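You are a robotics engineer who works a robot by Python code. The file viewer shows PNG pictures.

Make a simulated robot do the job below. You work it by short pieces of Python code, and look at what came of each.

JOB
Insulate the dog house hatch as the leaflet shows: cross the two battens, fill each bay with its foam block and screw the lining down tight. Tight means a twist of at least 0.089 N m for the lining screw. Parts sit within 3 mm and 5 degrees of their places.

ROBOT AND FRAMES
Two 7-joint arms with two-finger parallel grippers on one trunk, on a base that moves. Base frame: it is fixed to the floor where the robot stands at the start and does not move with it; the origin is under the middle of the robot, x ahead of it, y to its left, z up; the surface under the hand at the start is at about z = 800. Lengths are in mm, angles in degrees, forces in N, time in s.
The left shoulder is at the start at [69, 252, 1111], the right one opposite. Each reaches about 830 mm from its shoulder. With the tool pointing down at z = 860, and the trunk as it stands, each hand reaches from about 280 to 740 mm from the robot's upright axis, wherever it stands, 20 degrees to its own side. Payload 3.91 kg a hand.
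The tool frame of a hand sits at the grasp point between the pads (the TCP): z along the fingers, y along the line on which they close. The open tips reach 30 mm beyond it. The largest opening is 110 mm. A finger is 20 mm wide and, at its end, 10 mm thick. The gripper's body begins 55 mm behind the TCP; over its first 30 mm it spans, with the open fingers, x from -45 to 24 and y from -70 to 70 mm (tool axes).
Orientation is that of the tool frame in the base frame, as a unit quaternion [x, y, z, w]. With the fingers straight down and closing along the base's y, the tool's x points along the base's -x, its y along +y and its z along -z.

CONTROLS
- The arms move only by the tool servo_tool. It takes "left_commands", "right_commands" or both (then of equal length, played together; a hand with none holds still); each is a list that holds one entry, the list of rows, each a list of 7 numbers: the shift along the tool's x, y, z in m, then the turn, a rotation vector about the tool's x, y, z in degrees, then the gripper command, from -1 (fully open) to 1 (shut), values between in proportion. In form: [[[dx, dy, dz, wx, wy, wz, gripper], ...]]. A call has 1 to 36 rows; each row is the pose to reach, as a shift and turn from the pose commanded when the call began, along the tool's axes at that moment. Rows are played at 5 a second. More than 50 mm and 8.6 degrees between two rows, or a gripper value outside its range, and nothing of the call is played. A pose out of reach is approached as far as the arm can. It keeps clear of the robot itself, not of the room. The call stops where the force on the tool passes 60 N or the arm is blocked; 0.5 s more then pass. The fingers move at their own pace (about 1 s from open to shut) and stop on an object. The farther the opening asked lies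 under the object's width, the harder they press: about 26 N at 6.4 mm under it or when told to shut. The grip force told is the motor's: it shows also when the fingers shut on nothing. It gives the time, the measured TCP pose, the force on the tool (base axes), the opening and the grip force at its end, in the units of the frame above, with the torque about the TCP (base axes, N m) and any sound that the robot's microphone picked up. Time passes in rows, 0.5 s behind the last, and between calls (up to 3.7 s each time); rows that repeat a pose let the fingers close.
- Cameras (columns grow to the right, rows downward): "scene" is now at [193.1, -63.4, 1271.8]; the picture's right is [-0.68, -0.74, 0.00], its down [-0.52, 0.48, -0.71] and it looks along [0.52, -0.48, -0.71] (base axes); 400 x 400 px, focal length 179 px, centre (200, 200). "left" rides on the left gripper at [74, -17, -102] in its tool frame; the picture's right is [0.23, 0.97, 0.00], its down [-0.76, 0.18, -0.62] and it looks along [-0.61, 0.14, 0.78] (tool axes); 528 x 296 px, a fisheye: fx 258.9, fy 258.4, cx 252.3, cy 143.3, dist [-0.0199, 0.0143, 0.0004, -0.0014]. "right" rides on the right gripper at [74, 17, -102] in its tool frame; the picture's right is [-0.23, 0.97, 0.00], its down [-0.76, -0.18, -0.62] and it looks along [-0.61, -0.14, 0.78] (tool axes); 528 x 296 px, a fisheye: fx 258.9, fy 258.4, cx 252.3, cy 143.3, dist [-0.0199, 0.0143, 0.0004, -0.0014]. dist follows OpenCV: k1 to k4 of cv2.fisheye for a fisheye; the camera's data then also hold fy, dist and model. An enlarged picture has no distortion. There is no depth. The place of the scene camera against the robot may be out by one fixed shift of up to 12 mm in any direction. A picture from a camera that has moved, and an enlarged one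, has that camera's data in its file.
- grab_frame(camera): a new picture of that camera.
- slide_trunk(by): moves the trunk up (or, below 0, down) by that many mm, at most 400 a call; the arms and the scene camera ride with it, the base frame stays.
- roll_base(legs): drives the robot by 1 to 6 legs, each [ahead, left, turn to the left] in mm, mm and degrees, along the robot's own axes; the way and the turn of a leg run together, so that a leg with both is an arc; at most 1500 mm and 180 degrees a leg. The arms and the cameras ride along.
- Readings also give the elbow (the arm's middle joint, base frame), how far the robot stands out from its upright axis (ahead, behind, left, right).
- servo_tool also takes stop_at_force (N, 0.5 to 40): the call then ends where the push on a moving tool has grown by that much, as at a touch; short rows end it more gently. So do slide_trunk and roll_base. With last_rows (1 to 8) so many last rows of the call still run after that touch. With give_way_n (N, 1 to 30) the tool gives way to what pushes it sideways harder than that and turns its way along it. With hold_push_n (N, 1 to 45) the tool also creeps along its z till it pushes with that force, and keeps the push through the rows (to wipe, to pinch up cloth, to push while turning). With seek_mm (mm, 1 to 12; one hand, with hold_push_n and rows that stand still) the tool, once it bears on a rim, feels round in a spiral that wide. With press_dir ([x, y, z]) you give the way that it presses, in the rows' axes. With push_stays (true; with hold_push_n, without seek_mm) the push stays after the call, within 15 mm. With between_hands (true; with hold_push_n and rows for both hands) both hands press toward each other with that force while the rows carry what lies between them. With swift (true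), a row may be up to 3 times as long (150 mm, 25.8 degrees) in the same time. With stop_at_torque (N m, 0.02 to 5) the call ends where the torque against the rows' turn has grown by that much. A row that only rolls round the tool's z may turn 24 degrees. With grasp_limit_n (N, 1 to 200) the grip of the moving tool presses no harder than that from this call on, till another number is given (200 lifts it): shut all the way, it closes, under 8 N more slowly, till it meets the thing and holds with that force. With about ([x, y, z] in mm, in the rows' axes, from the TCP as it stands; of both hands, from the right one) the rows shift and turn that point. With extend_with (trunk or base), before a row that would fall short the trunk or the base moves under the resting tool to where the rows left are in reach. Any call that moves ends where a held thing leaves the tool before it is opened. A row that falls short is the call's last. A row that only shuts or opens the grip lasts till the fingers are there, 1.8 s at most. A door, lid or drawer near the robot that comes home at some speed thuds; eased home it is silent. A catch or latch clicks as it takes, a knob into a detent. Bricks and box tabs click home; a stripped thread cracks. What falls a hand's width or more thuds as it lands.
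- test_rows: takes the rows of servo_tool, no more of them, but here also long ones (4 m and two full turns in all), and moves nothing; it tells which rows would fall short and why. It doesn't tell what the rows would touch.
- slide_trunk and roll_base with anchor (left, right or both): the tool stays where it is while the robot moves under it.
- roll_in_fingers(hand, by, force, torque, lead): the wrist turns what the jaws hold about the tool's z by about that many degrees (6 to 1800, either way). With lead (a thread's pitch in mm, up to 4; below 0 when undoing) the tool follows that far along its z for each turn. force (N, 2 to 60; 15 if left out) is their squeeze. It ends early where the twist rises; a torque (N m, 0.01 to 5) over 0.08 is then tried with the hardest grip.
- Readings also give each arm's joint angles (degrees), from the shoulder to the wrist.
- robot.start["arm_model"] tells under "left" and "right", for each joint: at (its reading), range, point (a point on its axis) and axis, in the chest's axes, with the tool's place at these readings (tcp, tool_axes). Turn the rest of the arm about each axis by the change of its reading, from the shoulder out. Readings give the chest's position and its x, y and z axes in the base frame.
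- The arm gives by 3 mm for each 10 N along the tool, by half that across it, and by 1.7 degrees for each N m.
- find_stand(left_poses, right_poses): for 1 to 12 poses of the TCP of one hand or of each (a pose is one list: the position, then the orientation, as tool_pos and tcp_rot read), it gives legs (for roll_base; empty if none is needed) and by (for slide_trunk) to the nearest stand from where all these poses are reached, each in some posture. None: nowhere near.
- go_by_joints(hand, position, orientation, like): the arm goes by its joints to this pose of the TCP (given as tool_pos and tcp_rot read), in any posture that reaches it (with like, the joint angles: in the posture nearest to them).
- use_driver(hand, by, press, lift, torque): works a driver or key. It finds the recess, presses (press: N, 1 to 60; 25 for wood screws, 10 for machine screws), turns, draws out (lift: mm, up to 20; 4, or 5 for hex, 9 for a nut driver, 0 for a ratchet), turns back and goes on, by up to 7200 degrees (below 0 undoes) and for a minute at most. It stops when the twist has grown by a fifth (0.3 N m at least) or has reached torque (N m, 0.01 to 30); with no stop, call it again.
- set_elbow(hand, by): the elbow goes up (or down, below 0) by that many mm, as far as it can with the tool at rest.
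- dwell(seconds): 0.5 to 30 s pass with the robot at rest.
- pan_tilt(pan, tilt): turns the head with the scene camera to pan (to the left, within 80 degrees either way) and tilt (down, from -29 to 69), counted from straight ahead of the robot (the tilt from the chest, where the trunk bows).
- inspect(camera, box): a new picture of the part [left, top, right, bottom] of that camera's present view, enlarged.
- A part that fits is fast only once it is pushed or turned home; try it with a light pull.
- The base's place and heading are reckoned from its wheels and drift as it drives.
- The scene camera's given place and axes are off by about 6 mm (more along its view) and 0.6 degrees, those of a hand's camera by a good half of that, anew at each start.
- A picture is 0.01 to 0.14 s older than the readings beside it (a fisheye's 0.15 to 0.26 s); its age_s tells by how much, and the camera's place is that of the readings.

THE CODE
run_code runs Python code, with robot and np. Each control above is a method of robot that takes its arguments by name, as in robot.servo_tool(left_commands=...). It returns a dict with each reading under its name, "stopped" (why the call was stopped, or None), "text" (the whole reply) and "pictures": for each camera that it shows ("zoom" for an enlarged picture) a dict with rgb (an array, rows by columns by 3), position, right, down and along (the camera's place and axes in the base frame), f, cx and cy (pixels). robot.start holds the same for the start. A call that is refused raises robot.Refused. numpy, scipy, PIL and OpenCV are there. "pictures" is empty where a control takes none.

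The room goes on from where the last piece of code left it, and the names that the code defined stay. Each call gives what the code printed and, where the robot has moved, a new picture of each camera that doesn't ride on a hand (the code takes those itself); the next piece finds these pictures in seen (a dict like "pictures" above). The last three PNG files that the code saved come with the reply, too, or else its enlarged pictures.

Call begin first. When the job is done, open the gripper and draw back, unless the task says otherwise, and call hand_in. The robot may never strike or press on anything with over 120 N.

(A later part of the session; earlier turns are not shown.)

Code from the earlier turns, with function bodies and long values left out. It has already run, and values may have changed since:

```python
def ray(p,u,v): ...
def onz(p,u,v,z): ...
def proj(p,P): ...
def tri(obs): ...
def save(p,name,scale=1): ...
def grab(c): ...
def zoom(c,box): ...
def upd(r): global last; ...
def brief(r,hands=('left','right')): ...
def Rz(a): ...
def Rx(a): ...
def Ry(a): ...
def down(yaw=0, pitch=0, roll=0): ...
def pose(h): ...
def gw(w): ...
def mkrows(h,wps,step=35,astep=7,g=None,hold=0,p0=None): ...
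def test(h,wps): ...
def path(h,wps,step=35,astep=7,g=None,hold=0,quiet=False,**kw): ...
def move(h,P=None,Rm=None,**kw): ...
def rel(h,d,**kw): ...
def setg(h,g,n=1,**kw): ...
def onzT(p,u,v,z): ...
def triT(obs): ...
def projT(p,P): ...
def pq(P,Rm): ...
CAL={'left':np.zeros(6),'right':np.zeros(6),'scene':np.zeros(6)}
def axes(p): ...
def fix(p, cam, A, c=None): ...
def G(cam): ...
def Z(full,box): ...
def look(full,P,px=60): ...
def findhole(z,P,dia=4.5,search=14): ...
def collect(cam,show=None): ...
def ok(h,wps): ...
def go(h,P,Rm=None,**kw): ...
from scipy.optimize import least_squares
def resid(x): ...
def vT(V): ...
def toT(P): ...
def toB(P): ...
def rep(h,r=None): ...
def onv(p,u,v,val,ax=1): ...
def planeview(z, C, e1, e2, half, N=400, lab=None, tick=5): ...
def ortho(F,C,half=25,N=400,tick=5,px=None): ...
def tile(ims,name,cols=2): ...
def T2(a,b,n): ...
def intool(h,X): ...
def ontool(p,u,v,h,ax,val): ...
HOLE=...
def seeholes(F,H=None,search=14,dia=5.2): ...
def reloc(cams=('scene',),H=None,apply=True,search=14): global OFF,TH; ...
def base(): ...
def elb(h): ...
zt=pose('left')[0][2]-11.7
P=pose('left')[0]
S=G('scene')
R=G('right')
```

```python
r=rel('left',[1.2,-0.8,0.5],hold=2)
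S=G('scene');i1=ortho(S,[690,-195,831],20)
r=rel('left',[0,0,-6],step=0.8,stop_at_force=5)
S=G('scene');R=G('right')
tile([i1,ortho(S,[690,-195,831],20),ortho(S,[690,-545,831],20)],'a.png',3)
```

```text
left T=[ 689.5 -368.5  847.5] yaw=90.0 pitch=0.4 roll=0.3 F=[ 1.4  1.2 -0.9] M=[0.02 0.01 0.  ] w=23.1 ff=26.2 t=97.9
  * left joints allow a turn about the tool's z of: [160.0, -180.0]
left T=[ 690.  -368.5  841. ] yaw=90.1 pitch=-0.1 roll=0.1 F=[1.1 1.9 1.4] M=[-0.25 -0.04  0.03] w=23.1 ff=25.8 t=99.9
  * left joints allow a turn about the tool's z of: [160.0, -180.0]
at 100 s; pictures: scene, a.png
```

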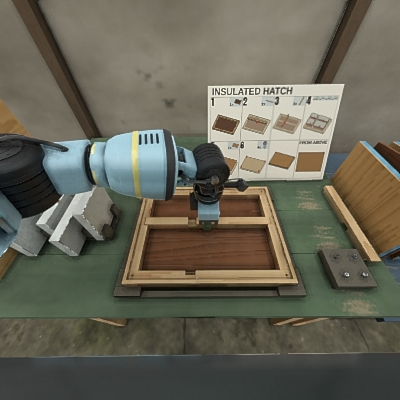

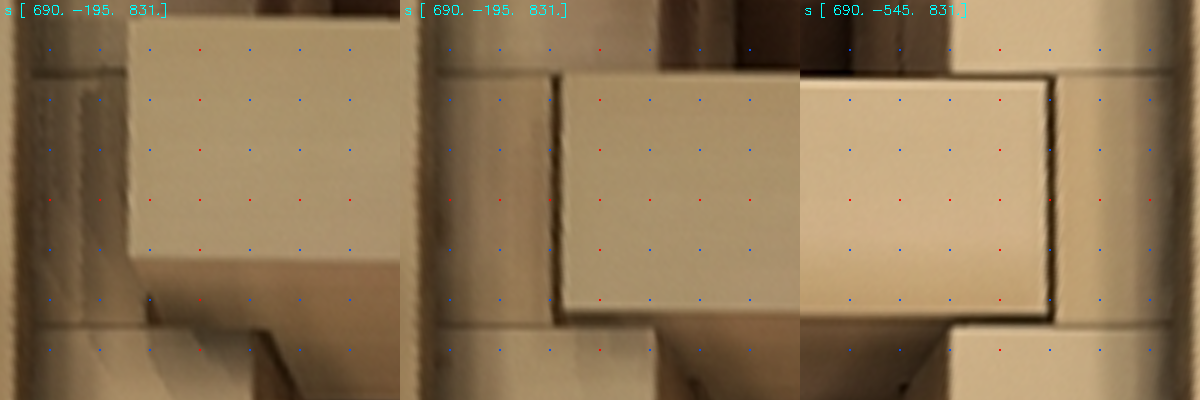

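```python
r=setg('left',gw(50),n=2)
r=rel('left',[0,0,80],step=20,hold=1)
r=go('left',[560,-120,1130],down(60),hold=2);elb('left')
S=G('scene')
tile([ortho(S,[690,-195,831],20),ortho(S,[690,-325,831],20),ortho(S,[690,-545,831],20)],'a.png',3)
# lean: fingers point toward -v, body toward +v
Rl=Rx(-9)@down(0); print(Rl[:,2])
elb('right')
test('right',[([705,-740,1000],Rl),([705,-783,835],Rl),([705,-740,950],Rl),([670,-500,950],down(90)),([670,-325,870],down(180))])
test('right',[([705,-740,1000],Rl),([705,-783,835],Rl),([705,-740,950],Rl),([670,-500,950],down(-90)),([670,-325,870],down(-179))])
```

```text
left T=[ 690.8 -370.3  841.2] yaw=90.1 pitch=0.4 roll=0.2 F=[-0.2  0.5  0.3] M=[ 0.01 -0.05 -0.02] w=50.1 ff=0.0 t=100.9
  * left joints allow a turn about the tool's z of: [160.0, -180.0]
left T=[ 694.  -370.5  919.4] yaw=90.1 pitch=0.4 roll=0.2 F=[ 0.3 -0.3 -0.2] M=[0.   0.   0.01] w=50.1 ff=0.1 t=102.1
  * left joints allow a turn about the tool's z of: [160.0, -180.0]
left T=[ 555.3 -116.6 1130.7] yaw=59.8 pitch=-0.0 roll=-0.1 F=[-0.   0.9 -0.5] M=[ 0.   -0.03  0.01] w=50.1 ff=0.1 t=104.9
  * left joints allow a turn about the tool's z of: [130.0, -220.0]
left elbow [ 462.  152. 1204.] joints [141.6, 54.5, -74.5, 123.9, -58.6, 109.3, -43.9] chest [ 252. -353. 1122.]
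[ 0.   -0.16 -0.99]
right elbow [ 352. -916. 1209.] joints [-4.2, 107.1, 65.8, 132.0, 122.1, -102.2, 59.0] chest [ 252. -353. 1122.]
test right right hand would fall short: row 12, 13, 14 (row 12: joint 2 at its end (1 is at the shoulder); short by 31.0 mm and 15.0 degrees; another posture of the arm reaches the last pose; with extend_with the robot looks for a place from which the rows are in reach)
test right right hand would fall short: row 12, 13, 14 (row 12: joint 2, 7 at its end (1 is at the shoulder); short by 45.0 mm and 20.0 degrees; another posture of the arm reaches the last pose; with extend_with the robot looks for a place from which the rows are in reach)
at 105 s; pictures: scene, a.png
```

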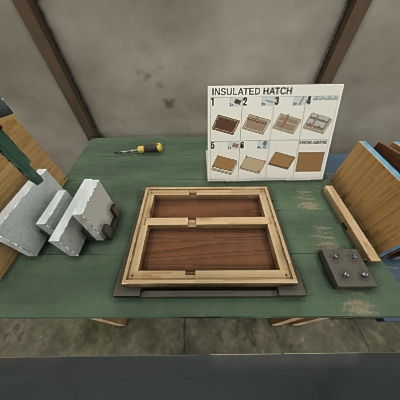

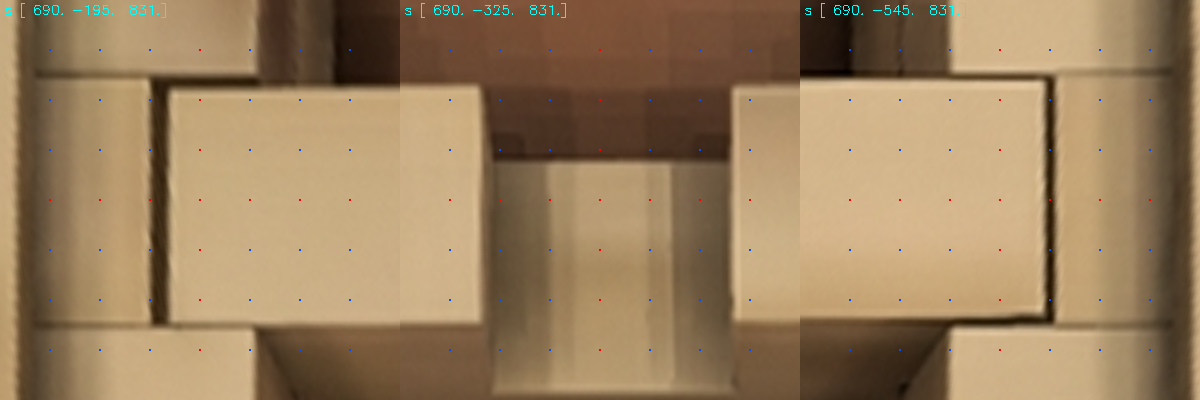

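```python
r=go('right',[700,-720,1040],Rl,g=gw(46),hold=2);elb('right')
r=upd(robot.pan_tilt(pan=-35,tilt=42))
S=G('scene');R=G('right');save(R,'R.png',2)
zs=look(S,[700,-760,1000],220);save(zs,'a.png',2.5)
tile([ortho(R,[825,-788,822],25),ortho(R,[718,-788,822],25),ortho(S,[825,-788,822],25),ortho(S,[718,-788,822],25)],'b.png',2)
```

```text
right T=[ 698.8 -718.3 1041.4] yaw=-0.1 pitch=0.2 roll=-9.2 F=[0.5 0.2 0.7] M=[0.   0.   0.01] w=46.3 ff=0.0 t=106.9
  * right joints allow a turn about the tool's z of: [130.0, -210.0]
right elbow [ 444. -865. 1236.] joints [-20.9, 124.6, 56.5, 101.8, 104.2, -92.6, 39.7] chest [ 252. -353. 1122.]
at 108 s; pictures: scene, R.png, a.png, b.png
```

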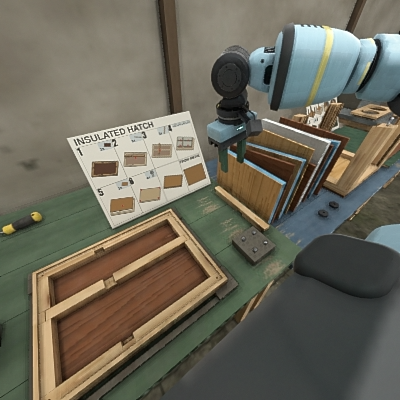

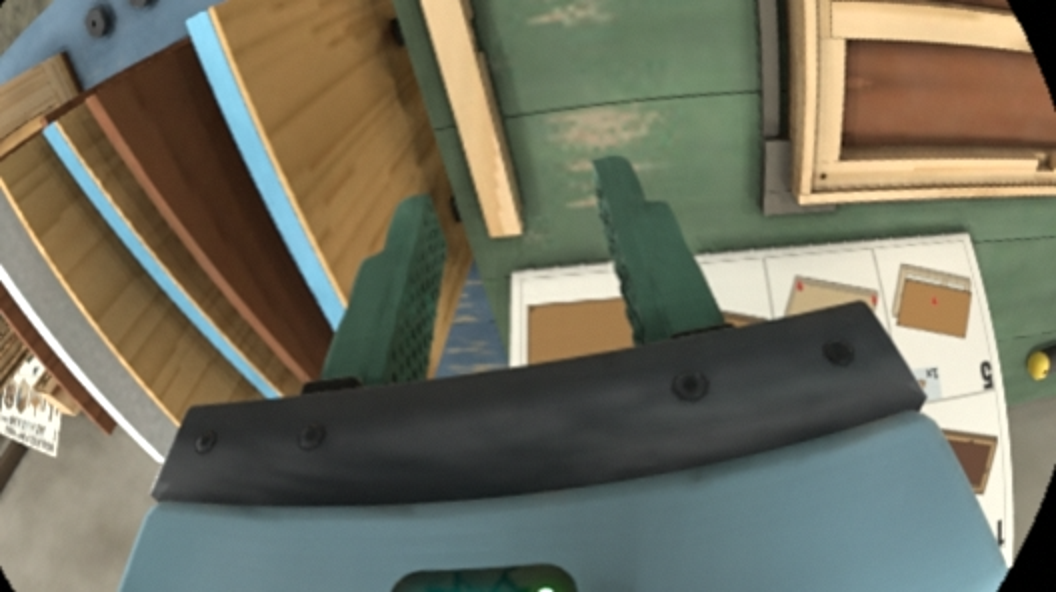

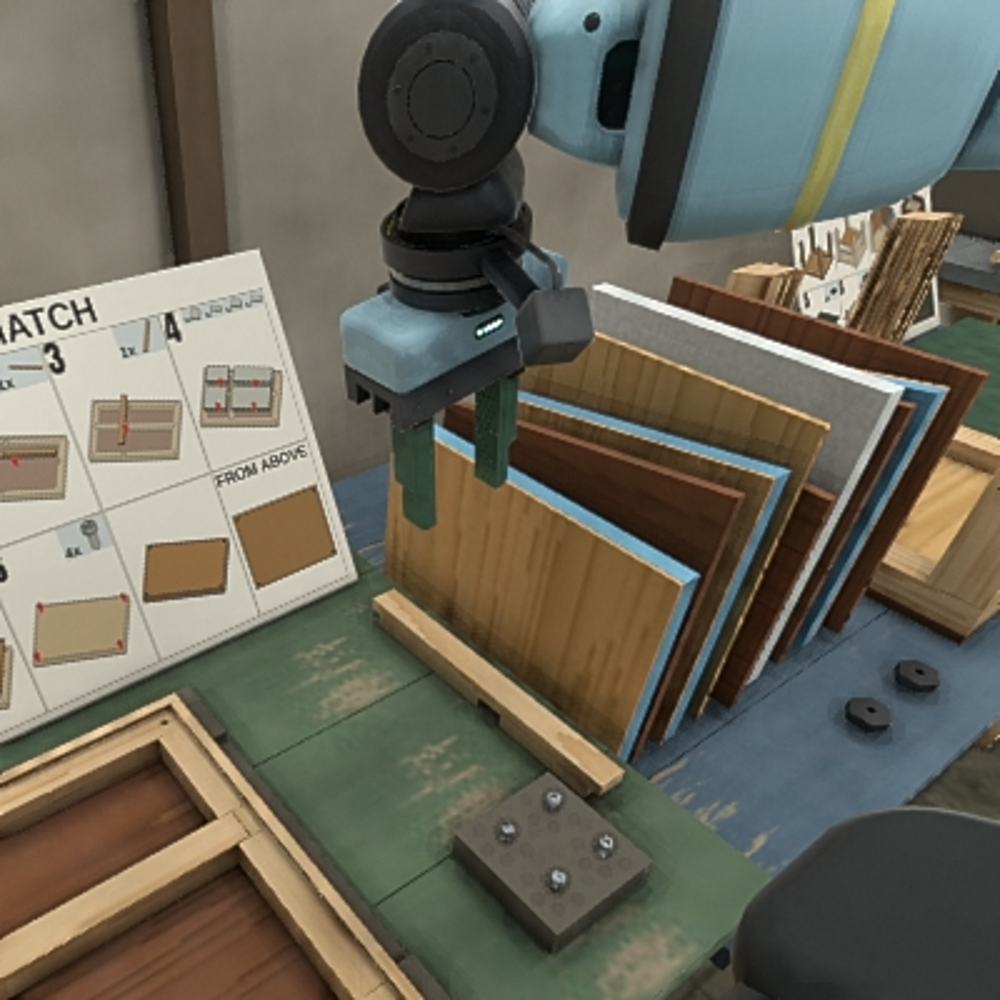

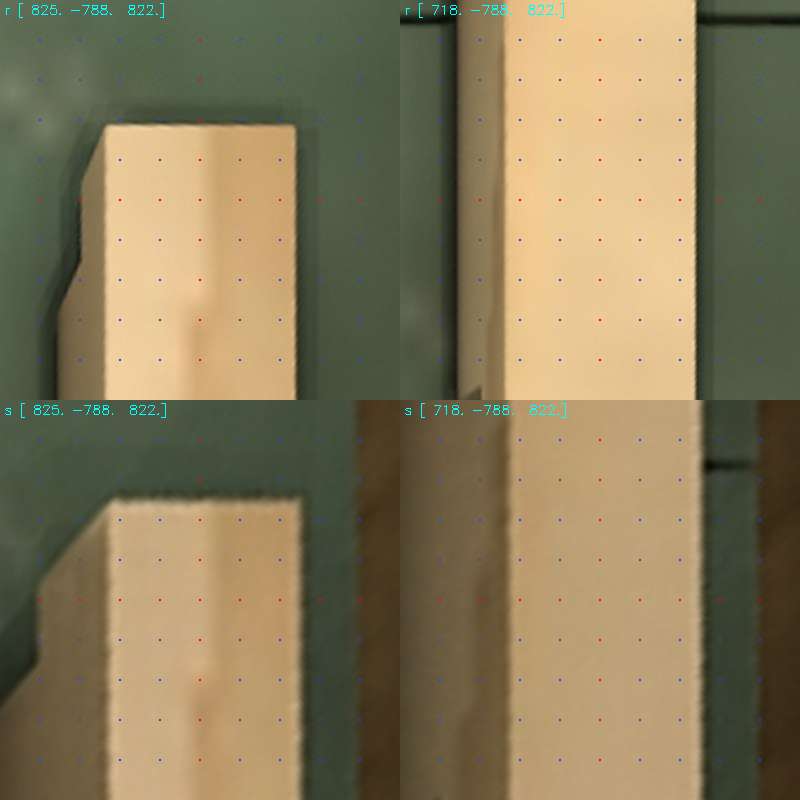

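```python
r=upd(robot.roll_base(legs=[[0,110,0]]));print(r['stopped'],base())
r=upd(robot.pan_tilt(pan=0,tilt=50));reloc()
rep('right')
zt=Rl[:,2]
Pg=np.array([718,-788,813])-zt*22   # batten's middle 22 mm beyond the TCP
print(Pg)
test('right',[(Pg-zt*150,Rl),(Pg,Rl),(Pg-zt*150,Rl),([670,-500,960],down(90)),([658,-325,870],down(180))])
r=go('right',Pg-zt*150,Rl,hold=2);elb('right')
r=go('right',Pg-zt*60,Rl,hold=2,stop_at_force=5);elb('right')
r=upd(robot.pan_tilt(pan=-35,tilt=42))
S=G('scene');R=G('right');save(R,'R.png',2)
zs=look(S,[700,-790,950],180);save(zs,'a.png',2.5)
```

```text
None (array([ 200.7, -238.9]), np.float64(0.18))
scene NL [-0.19  0.76]; scene FL [-0.15  0.47]; scene FR [-0.04  0.55]; scene NR [-0.36  0.6 ]; dth -0.016 shift [-0.18  0.6 ]
right T=[ 696.4 -608.7 1042.1] yaw=-0.2 pitch=0.3 roll=-9.2 F=[ 0.   0.4 -0.7] M=[0.   0.   0.01] w=46.3 ff=0.0 t=111.2
[ 718.   -784.56  834.73]
test right right hand would fall short: row 13 (row 13: joint 1, 2 at its end (1 is at the shoulder); short by 49.0 mm and 245.0 degrees; another posture of the arm reaches the last pose; with extend_with the robot looks for a place from which the rows are in reach)
right T=[ 718.6 -763.1  983.8] yaw=-0.2 pitch=-0.1 roll=-8.9 F=[-0.5  0.1 -1.3] M=[ 0.01 -0.03 -0.01] w=46.3 ff=0.0 t=113.0
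  * right joints allow a turn about the tool's z of: [150.0, -180.0]
right elbow [ 413. -784. 1193.] joints [-25.7, 115.3, 51.0, 84.9, 96.3, -87.6, 15.5] chest [ 251. -240. 1121.]
right T=[ 716.6 -773.   894.2] yaw=0.4 pitch=-0.1 roll=-9.0 F=[ 0.3 -0.5  0. ] M=[ 0.   -0.04 -0.01] w=46.3 ff=0.0 t=117.1
  * right joints allow a turn about the tool's z of: [150.0, -180.0]
right elbow [ 421. -786. 1166.] joints [-34.5, 114.9, 47.0, 84.6, 94.3, -75.3, 15.7] chest [ 251. -240. 1121.]
at 119 s; pictures: scene, R.png, a.png
```

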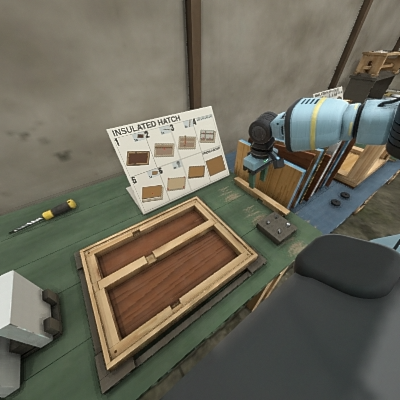

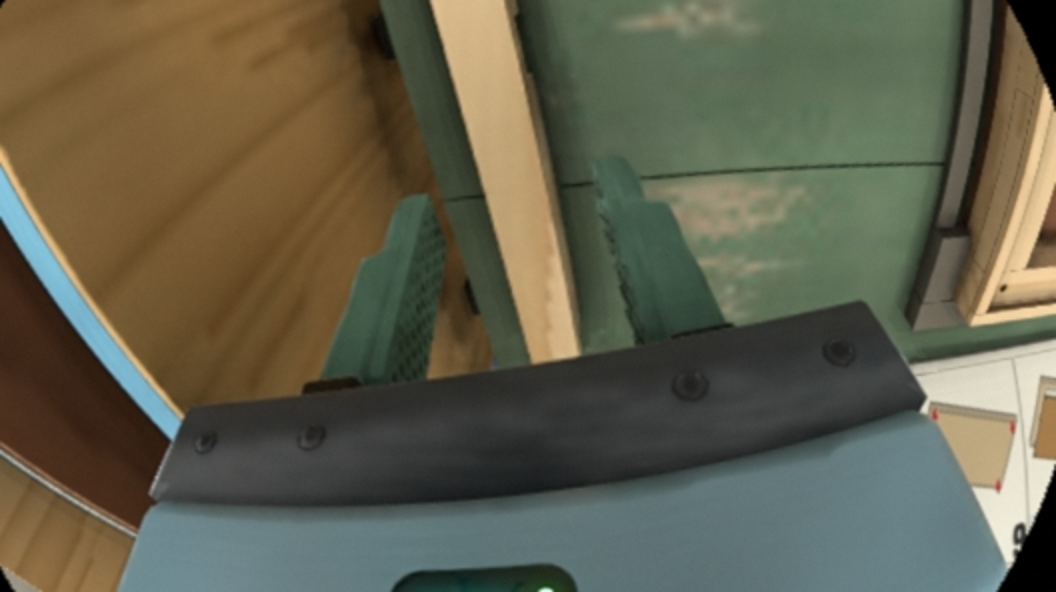

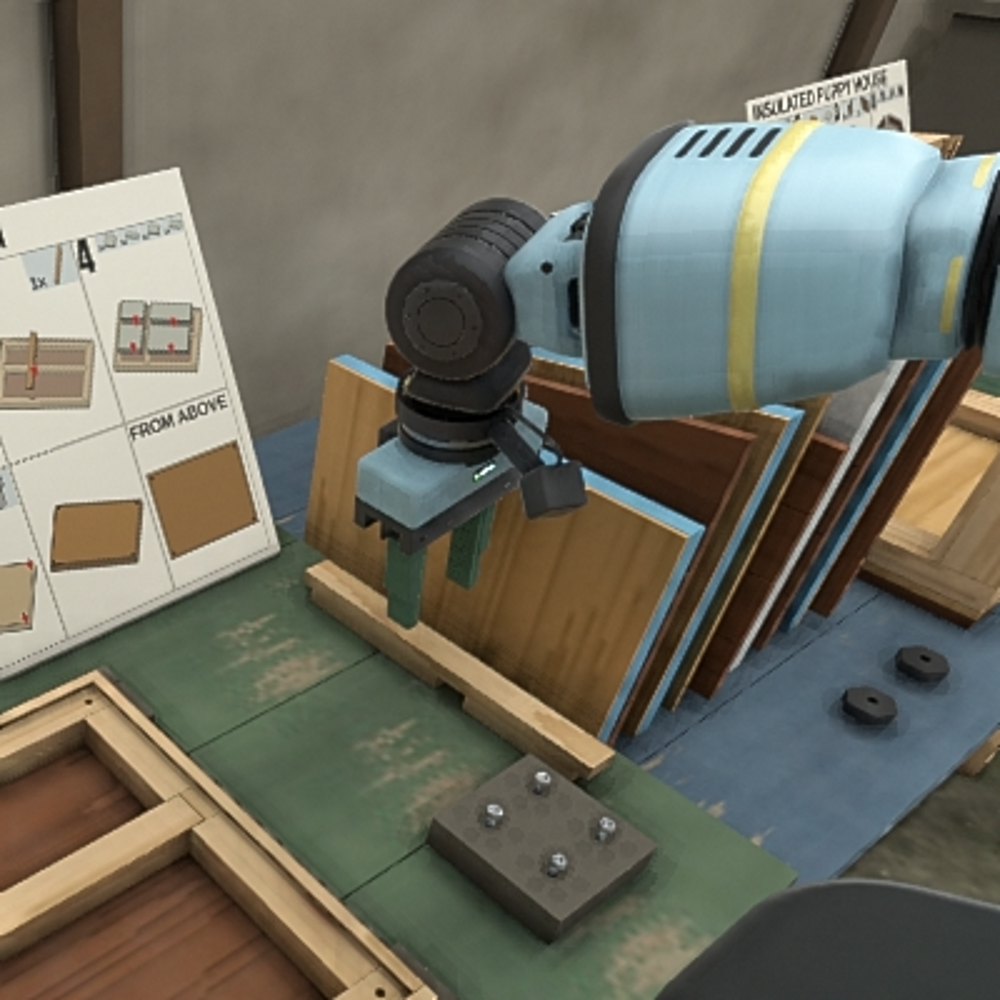

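```python
r=move('right',[718,-784.3,837],Rl,hold=2,step=10,stop_at_force=4);elb('right')
if not r['stopped']:
    r=setg('right',1.0,n=2,grasp_limit_n=10)
    r=rel('right',[0,3,12],step=4,hold=1)
    r=setg('right',1.0,n=2,grasp_limit_n=200)
    r=rel('right',[0,25,70],step=20,hold=1)
S=G('scene');R=G('right');save(R,'R.png',2)
zs=look(S,[700,-760,920],140);save(zs,'a.png',2.5)
```

```text
right T=[ 720.  -784.3  835.4] yaw=-0.2 pitch=0.1 roll=-9.1 F=[ 0.1 -0.8  0.3] M=[ 0.03 -0.03  0.  ] w=46.3 ff=0.0 t=121.5
  * right joints allow a turn about the tool's z of: [150.0, -180.0]
right elbow [ 434. -782. 1143.] joints [-42.7, 116.4, 46.8, 80.7, 93.6, -67.4, 15.5] chest [ 251. -240. 1120.]
right T=[ 720.  -784.2  835.6] yaw=-0.2 pitch=0.1 roll=-9.1 F=[-0.8 -0.2 -0.6] M=[ 0.05  0.01 -0.06] w=23.9 ff=9.5 t=123.2
  * right joints allow a turn about the tool's z of: [150.0, -180.0]
right T=[ 719.4 -781.5  847. ] yaw=-0.2 pitch=0.3 roll=-9.0 F=[ 0.2 -0.2 -1.5] M=[-0.01 -0.   -0.01] w=23.9 ff=9.7 t=124.3
  * right joints allow a turn about the tool's z of: [150.0, -180.0]
right T=[ 718.9 -781.3  846.6] yaw=-0.2 pitch=0.3 roll=-9.0 F=[-0.9 -0.5 -0.8] M=[-0.01  0.02 -0.01] w=23.4 ff=24.8 t=124.9
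  * right joints allow a turn about the tool's z of: [150.0, -180.0]
right T=[ 718.6 -756.7  918.4] yaw=-0.2 pitch=0.3 roll=-9.0 F=[-0.5 -0.1  0.5] M=[-0.   -0.04  0.  ] w=23.4 ff=24.9 t=126.0
  * right joints allow a turn about the tool's z of: [150.0, -190.0]
at 126 s; pictures: scene, R.png, a.png
```

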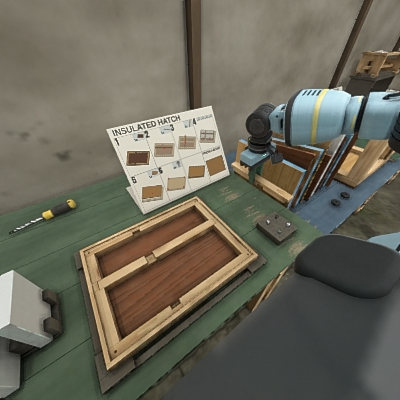

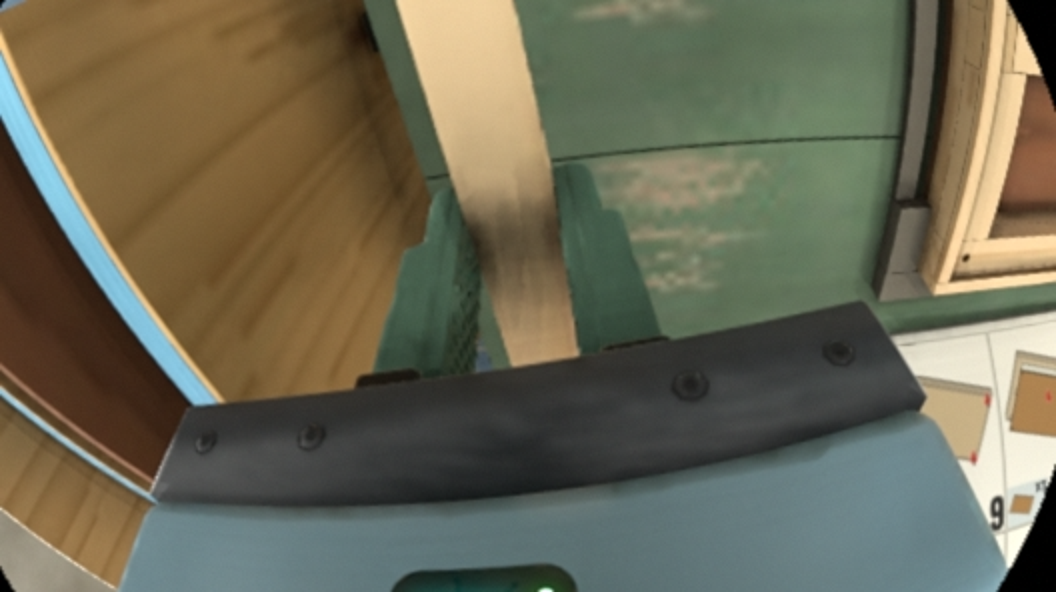

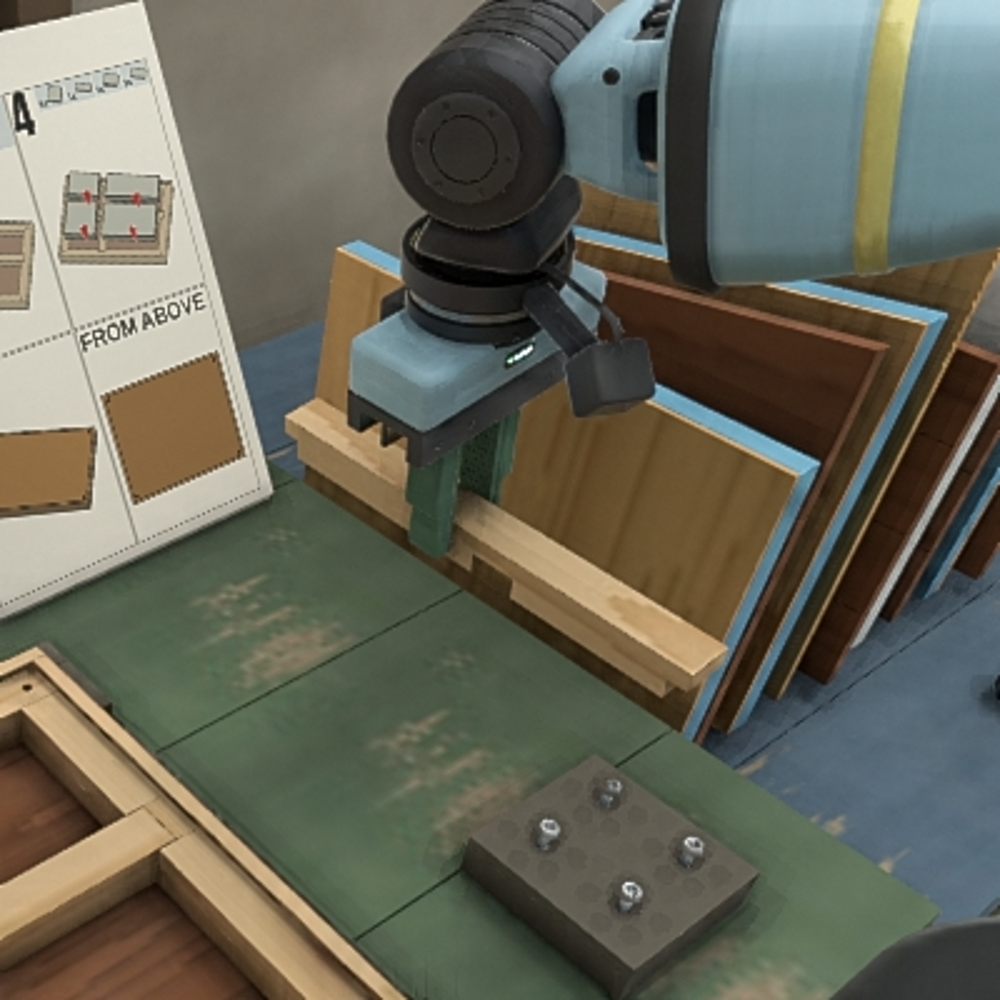

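```python
r=upd(robot.pan_tilt(pan=0,tilt=50))
r=go('right',[660,-600,980],down(0),hold=1);elb('right')
r=path('right',[([660,-580,980],down(90)),([660,-560,980],down(179))],hold=2);elb('right')
test('right',[([658,-325,960],down(180)),([658,-325,845],down(180))])
```

```text
right T=[ 658.8 -597.8  977.6] yaw=0.1 pitch=-0.3 roll=-0.2 F=[ 0.4  0.4 -0.1] M=[ 0.01  0.01 -0.01] w=23.4 ff=24.7 t=129.2
  * right joints allow a turn about the tool's z of: [130.0, -210.0]
right elbow [ 414. -781. 1197.] joints [-25.2, 115.7, 55.6, 111.7, 103.5, -83.8, 42.2] chest [ 251. -240. 1123.]
right T=[ 662.4 -561.5  983. ] yaw=178.9 pitch=-0.2 roll=-0.2 F=[ 0.8 -0.9 -0.7] M=[-0.    0.03  0.03] w=23.4 ff=24.4 t=134.9
  * right joints allow a turn about the tool's z of: [320.0, -40.0]
right elbow [ 435. -768. 1192.] joints [-33.0, 118.5, 65.2, 113.2, 102.3, -85.3, -130.5] chest [ 251. -241. 1125.]
test right right hand would fall short: row 3, 4, 5 (row 3: joint 2 at its end (1 is at the shoulder); short by 34.0 mm and 0.0 degrees; another posture of the arm reaches the last pose; with extend_with the robot looks for a place from which the rows are in reach)
at 135 s; pictures: scene
```

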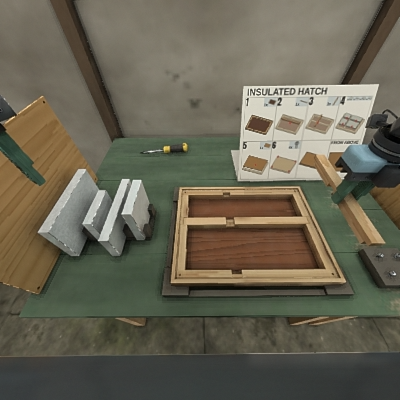

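```python
r=go('left',[540,-20,1200],down(30),hold=1);elb('left')
r=upd(robot.roll_base(legs=[[0,100,0]]));print(r['stopped'],base())
r=upd(robot.pan_tilt(pan=-10,tilt=50));reloc()
rep('right')
test('right',[([658,-325,960],down(180)),([658,-325,845],down(180))])
r=go('right',[658,-325,950],down(180),hold=2);elb('right')
r=go('right',[658,-325,874],down(180),hold=2);elb('right')
S=G('scene');R=G('right');L=G('left');save(R,'R.png',2);save(L,'L.png',2)
zt=pose('right')[0][2]-13
tile([ortho(S,[545,-325,zt],25),ortho(S,[795,-325,zt],25),ortho(L,[545,-325,zt],25),ortho(L,[795,-325,zt],25)],'a.png',2)
```

```text
left T=[ 542.6  -20.4 1199.3] yaw=30.1 pitch=-0.0 roll=-0.3 F=[-0.9  0.6  0. ] M=[ 0.02  0.02 -0.01] w=50.1 ff=0.1 t=136.3
  * left joints allow a turn about the tool's z of: [100.0, -250.0]
left elbow [ 473.  244. 1239.] joints [148.3, 48.2, -70.3, 115.7, -50.7, 115.4, -69.7] chest [ 252. -241. 1122.]
None (array([ 201.6, -140.1]), np.float64(0.6))
scene NL [0.89 1.37]; scene FL [0.94 1.22]; scene FR [1.21 1.12]; scene NR [0.74 1.18]; dth -0.002 shift [0.95 1.22]
right T=[ 662.7 -461.2  982.7] yaw=179.0 pitch=-0.1 roll=-0.1 F=[ 0.2 -0.  -1.1] M=[ 0.01 -0.02  0.03] w=23.4 ff=25.0 t=139.3
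test right every row is in reach
right T=[ 657.4 -324.   945.8] yaw=180.0 pitch=-0.0 roll=0.1 F=[ 0.4 -0.5 -1.1] M=[ 0.02  0.02 -0.05] w=23.4 ff=24.7 t=140.9
  * right joints allow a turn about the tool's z of: [290.0, -60.0]
right elbow [ 522. -591. 1203.] joints [-38.0, 138.5, 66.3, 114.6, 102.6, -76.1, -111.5] chest [ 250. -142. 1119.]
right T=[ 658.4 -325.4  876.7] yaw=180.0 pitch=-0.0 roll=0.1 F=[-0.3  0.6 -0.7] M=[0.   0.02 0.02] w=23.4 ff=24.9 t=142.1
  * right joints allow a turn about the tool's z of: [280.0, -60.0]
right elbow [ 535. -586. 1170.] joints [-45.4, 139.3, 62.9, 114.4, 94.2, -70.1, -109.4] chest [ 250. -142. 1120.]
at 142 s; pictures: scene, R.png, L.png, a.png
```

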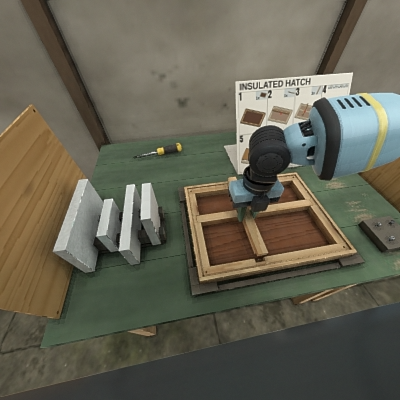

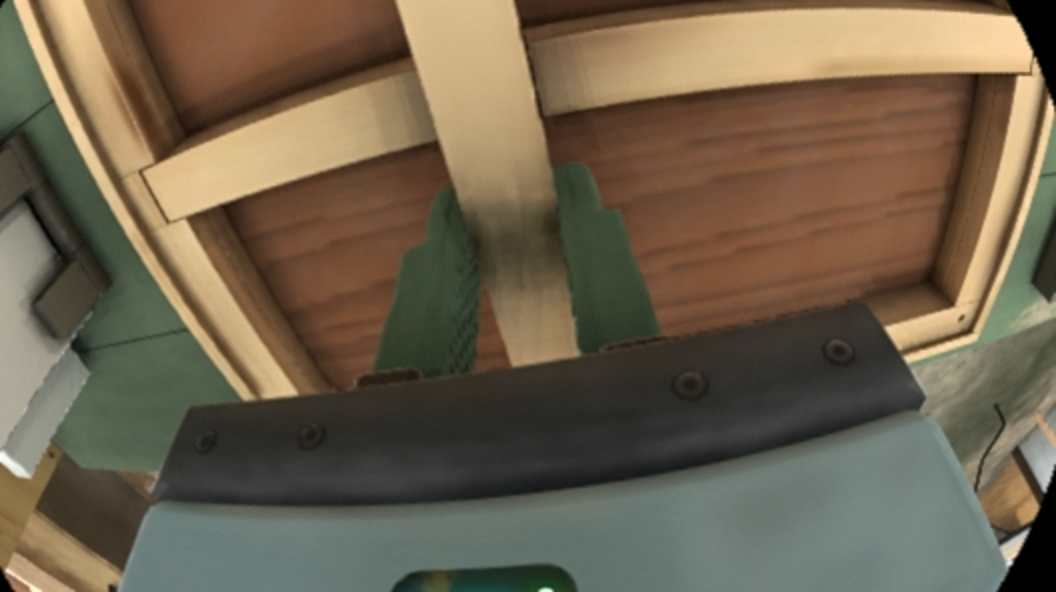

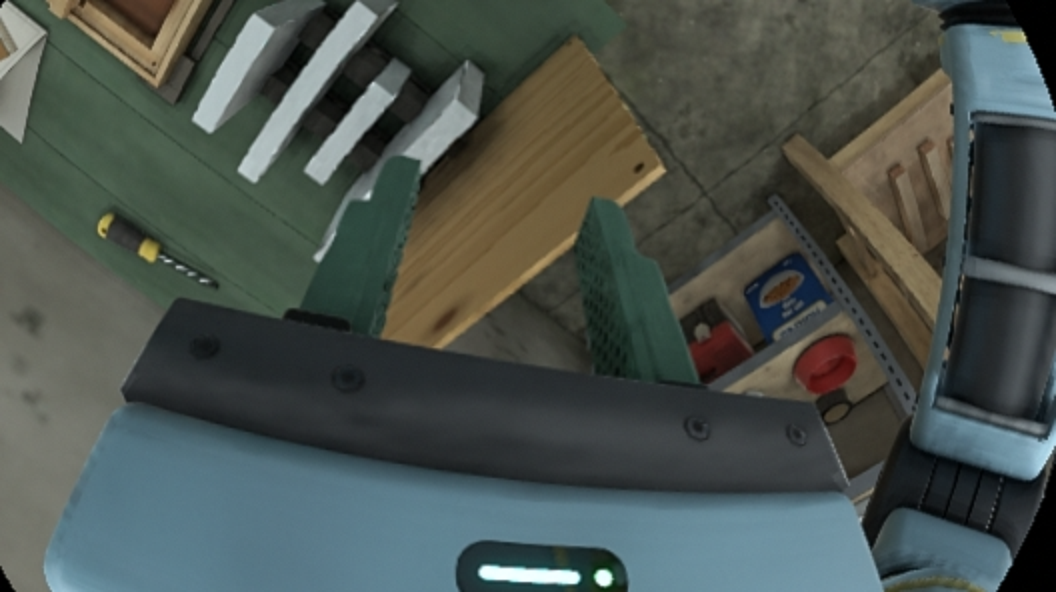

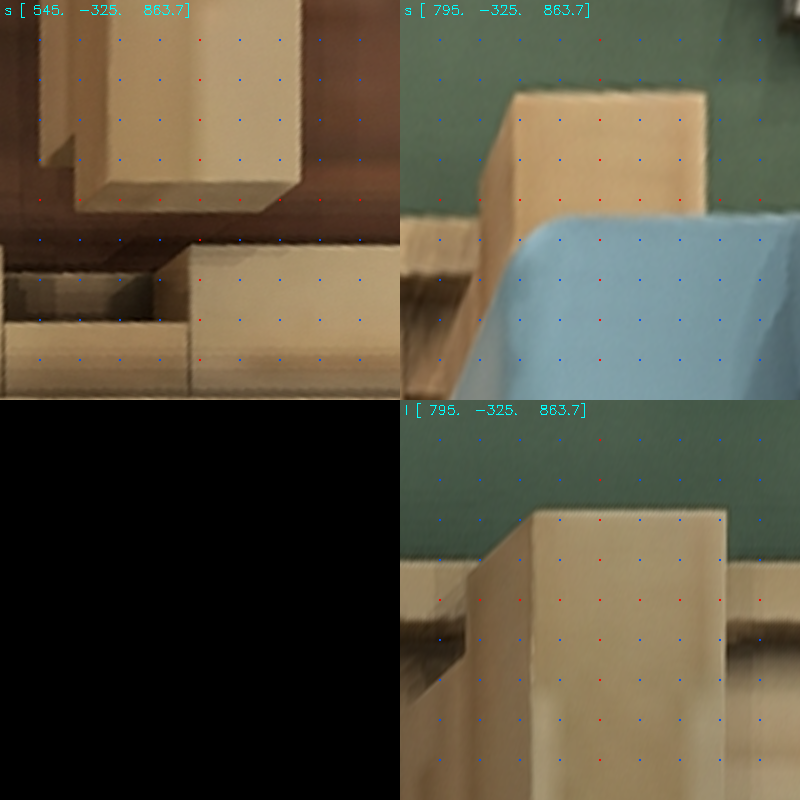

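```python
r=rel('right',[-7,0.6,-7],hold=2)
r=go('left',[680,-90,1090],down(-60,12),g=-1,hold=2);elb('left')
S=G('scene');R=G('right');L=G('left');save(L,'L.png',2)
zt=pose('right')[0][2]-13
tile([ortho(S,[545,-325,zt],25),ortho(S,[795,-325,zt],25),ortho(L,[545,-325,zt],25),ortho(L,[795,-325,zt],25)],'a.png',2)
reloc(('left',),apply=False);reloc(apply=False)
```

```text
right T=[ 649.8 -323.6  871.8] yaw=180.0 pitch=-0.0 roll=0.1 F=[ 0.2  0.5 -0.1] M=[-0.03 -0.01  0.  ] w=23.4 ff=24.7 t=142.8
  * right joints allow a turn about the tool's z of: [280.0, -60.0]
left T=[ 677.4  -90.4 1088.3] yaw=-60.1 pitch=12.1 roll=0.1 F=[-0.7 -0.3 -0.1] M=[ 0.01 -0.01  0.  ] w=109.9 ff=0.1 t=145.9
  * left joints allow a turn about the tool's z of: [10.0, -350.0]
left elbow [ 572.  222. 1180.] joints [130.4, 24.3, -75.6, 99.9, -79.8, 95.2, -162.3] chest [ 250. -141. 1121.]
left FL [ 0.86 -1.49]; left FR [ 1.05 -4.57]; left NR [-1.04 -3.49]; dth -0.054 shift [ 0.29 -3.18]
scene NL [-0.19  0.24]; scene FL [-0.09 -0.06]; scene FR [ 0.2  -0.02]; scene NR [-0.31 -0.01]; dth -0.003 shift [-0.1   0.04]
at 146 s; pictures: scene, L.png, a.png
```

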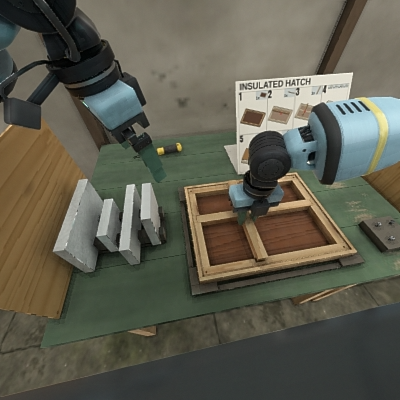

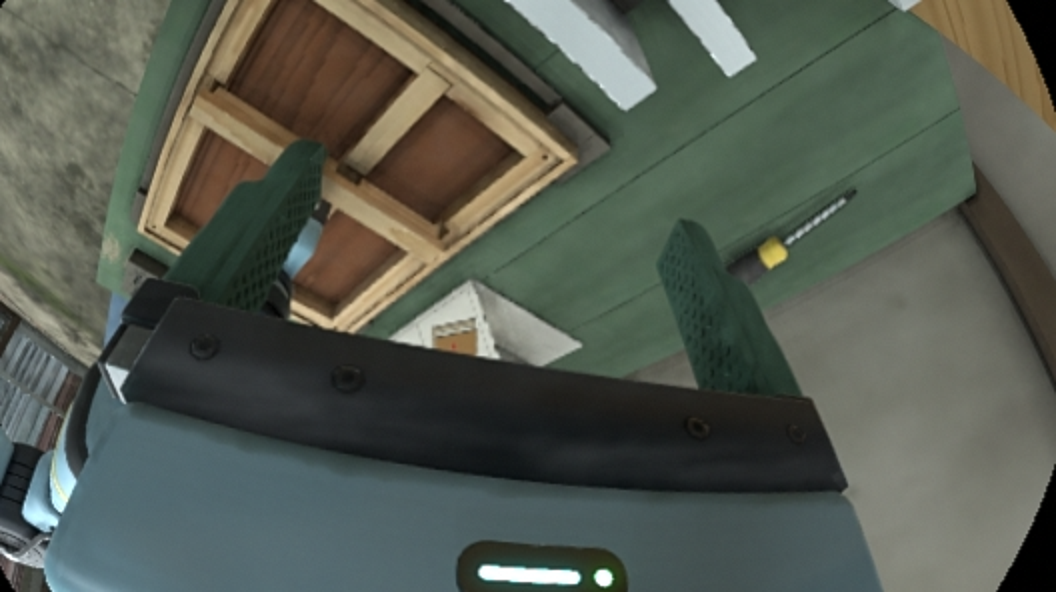

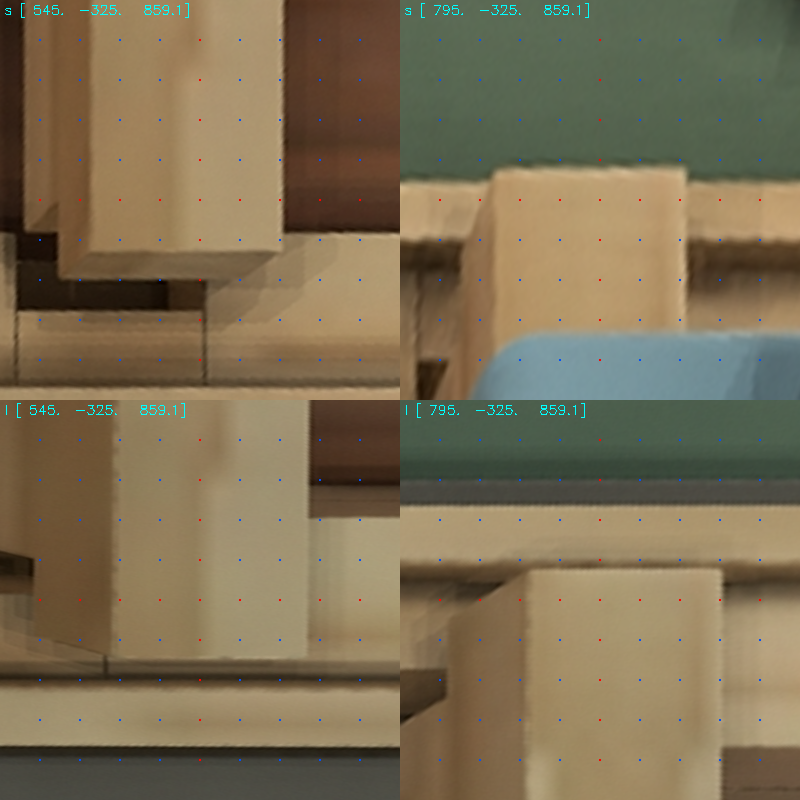

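```python
def Z(full,box):
    return fix(zoom(full['cam'],[float(b) for b in box]),full['cam'],full['A'],full.get('c'))
def reg(F,H=None,search=14,quiet=False):
    H=HOLE if H is None else H
    obs=seeholes(F,H,search); cam=F['cam']
    if not obs: print('reg: none');return F
    def res(d):
        out=[]
        for k,z,uv in obs:
            q=fix(z['raw'],cam,z['A'],CAL[cam]+d);o,dd=ray(q,*uv);w=toB(H[k])-o
            out+=list((w-dd*(w@dd))/0.15)
        return np.r_[out,d[:3]/1.5,d[3:]/0.25]
    d=least_squares(res,np.zeros(6)).x
    raw=dict(F['raw']);raw['rgb']=F['rgb']
    q=fix(raw,cam,F['A'],CAL[cam]+d);q['c']=CAL[cam]+d
    if not quiet: print('reg',cam,[o[0] for o in obs],d,'res',np.abs(res(d)[:-6]).max().round(2)*0.15)
    return q
S=reg(S);L=reg(L)
tile([ortho(S,[545,-325,zt],25),ortho(S,[795,-325,zt],25),ortho(L,[545,-325,zt],25),ortho(L,[795,-325,zt],25)],'a.png',2)
print(toT(S['position']),toT(L['position']))
```

```text
reg scene ['NL', 'FL', 'FR', 'NR'] [ 0.33 -0.45  0.19 -0.04 -0.02  0.01] res 0.189
reg left ['FL', 'FR', 'NR'] [ 0.38 -0.52  1.43  0.15  0.03 -0.04] res 0.105
[ 406.44 -153.37 1266.88] [ 617.    -15.65 1177.07]
at 146 s; pictures: a.png
```

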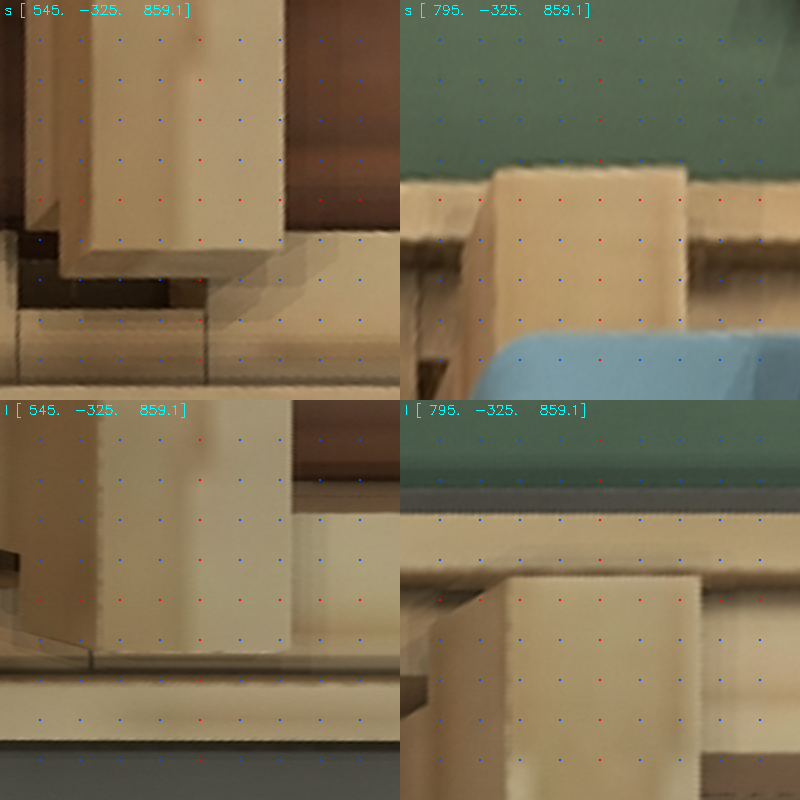

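```python
r=rel('right',[2.4,-2.3,-5.0],step=2,hold=2)
S=reg(G('scene'));L=reg(G('left'))
zt=pose('right')[0][2]-11
tile([ortho(S,[545,-325,zt],25),ortho(S,[795,-325,zt],25),ortho(L,[545,-325,zt],25),ortho(L,[795,-325,zt],25)],'a.png',2)
```

```text
right T=[ 652.7 -327.3  866.1] yaw=180.0 pitch=-0.0 roll=0.1 F=[ 0.1 -0.1  0.3] M=[-0.02 -0.05  0.02] w=23.4 ff=25.0 t=147.2
  * right joints allow a turn about the tool's z of: [280.0, -60.0]
reg scene ['NL', 'FL', 'FR', 'NR'] [-0.03 -0.11  0.29 -0.01  0.01  0.  ] res 0.159
reg left ['FL', 'FR', 'NR'] [-0.2   0.18  1.02 -0.01  0.17 -0.08] res 0.0105
at 147 s; pictures: scene, a.png
```

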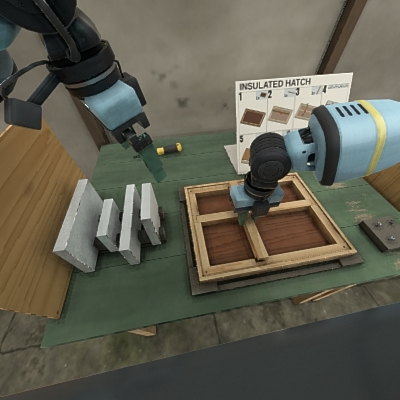

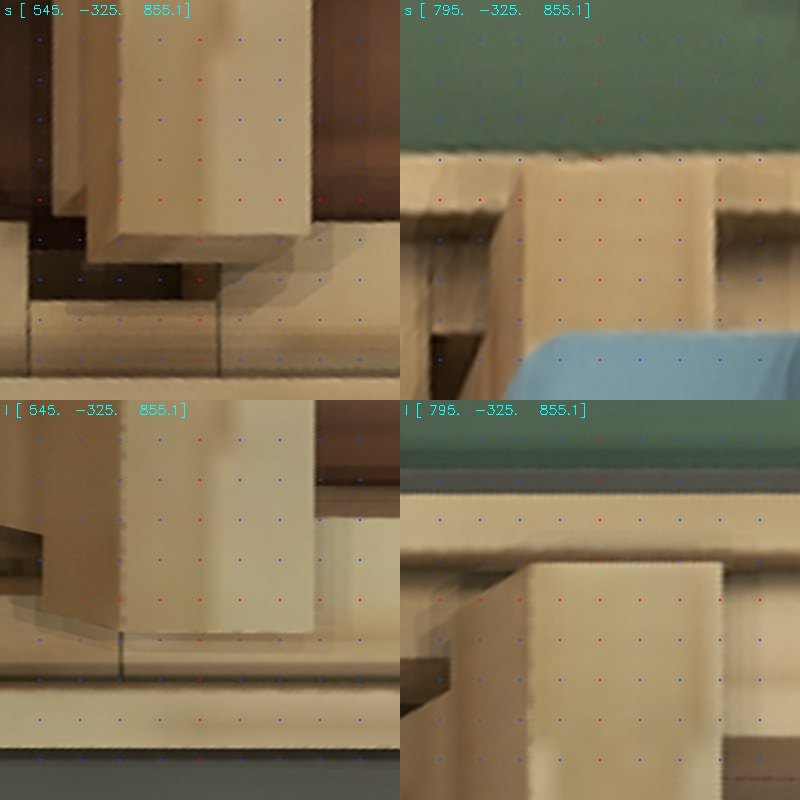

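```python
def fine(h,P,tol=0.5,n=3,gain=0.8,**kw):
    for i in range(n):
        e=np.array(P,float)-pose(h)[0]
        if np.abs(e).max()<tol: break
        r=rel(h,e*gain,hold=1,quiet=True,**kw)
        if r['stopped']: break
    rep(h)
fine('right',[652.6,-325.3,866])
for zz_ in (861,856):
    e=np.array([652.6,-325.3,zz_])-pose('right')[0]
    r=rel('right',e,step=1.2,hold=1,stop_at_force=4)
    if r['stopped']:break
S=reg(G('scene'));L=reg(G('left'));R=G('right')
zt=831
tile([ortho(S,[545,-325,zt],25),ortho(S,[795,-325,zt],25),ortho(R,[690,-325,zt],25),ortho(L,[545,-325,zt],25),ortho(L,[795,-325,zt],25),ortho(L,[690,-325,zt],25)],'a.png',3)
```

```text
right T=[ 651.7 -325.1  867.6] yaw=180.0 pitch=-0.0 roll=0.1 F=[-0.6 -0.2 -0.6] M=[-0.    0.04  0.03] w=23.4 ff=24.9 t=149.0
right T=[ 653.2 -325.8  857.9] yaw=180.0 pitch=-0.0 roll=0.1 F=[-0.4 -0.7  0. ] M=[ 0.    0.   -0.03] w=23.4 ff=24.7 t=150.8
  * right joints allow a turn about the tool's z of: [280.0, -60.0]
right T=[ 652.5 -324.7  856.1] yaw=180.0 pitch=-0.0 roll=0.1 F=[0.4 0.7 0.5] M=[0.01 0.06 0.01] w=23.4 ff=24.9 t=151.9
  * right joints allow a turn about the tool's z of: [280.0, -60.0]
reg scene ['NL', 'FL', 'FR', 'NR'] [ 0.19 -0.08  0.3  -0.   -0.    0.  ] res 0.1995
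reg left ['FL', 'NR'] [-0.24 -0.02  0.96 -0.04  0.17 -0.08] res 0.0135
at 152 s; pictures: scene, a.png
```

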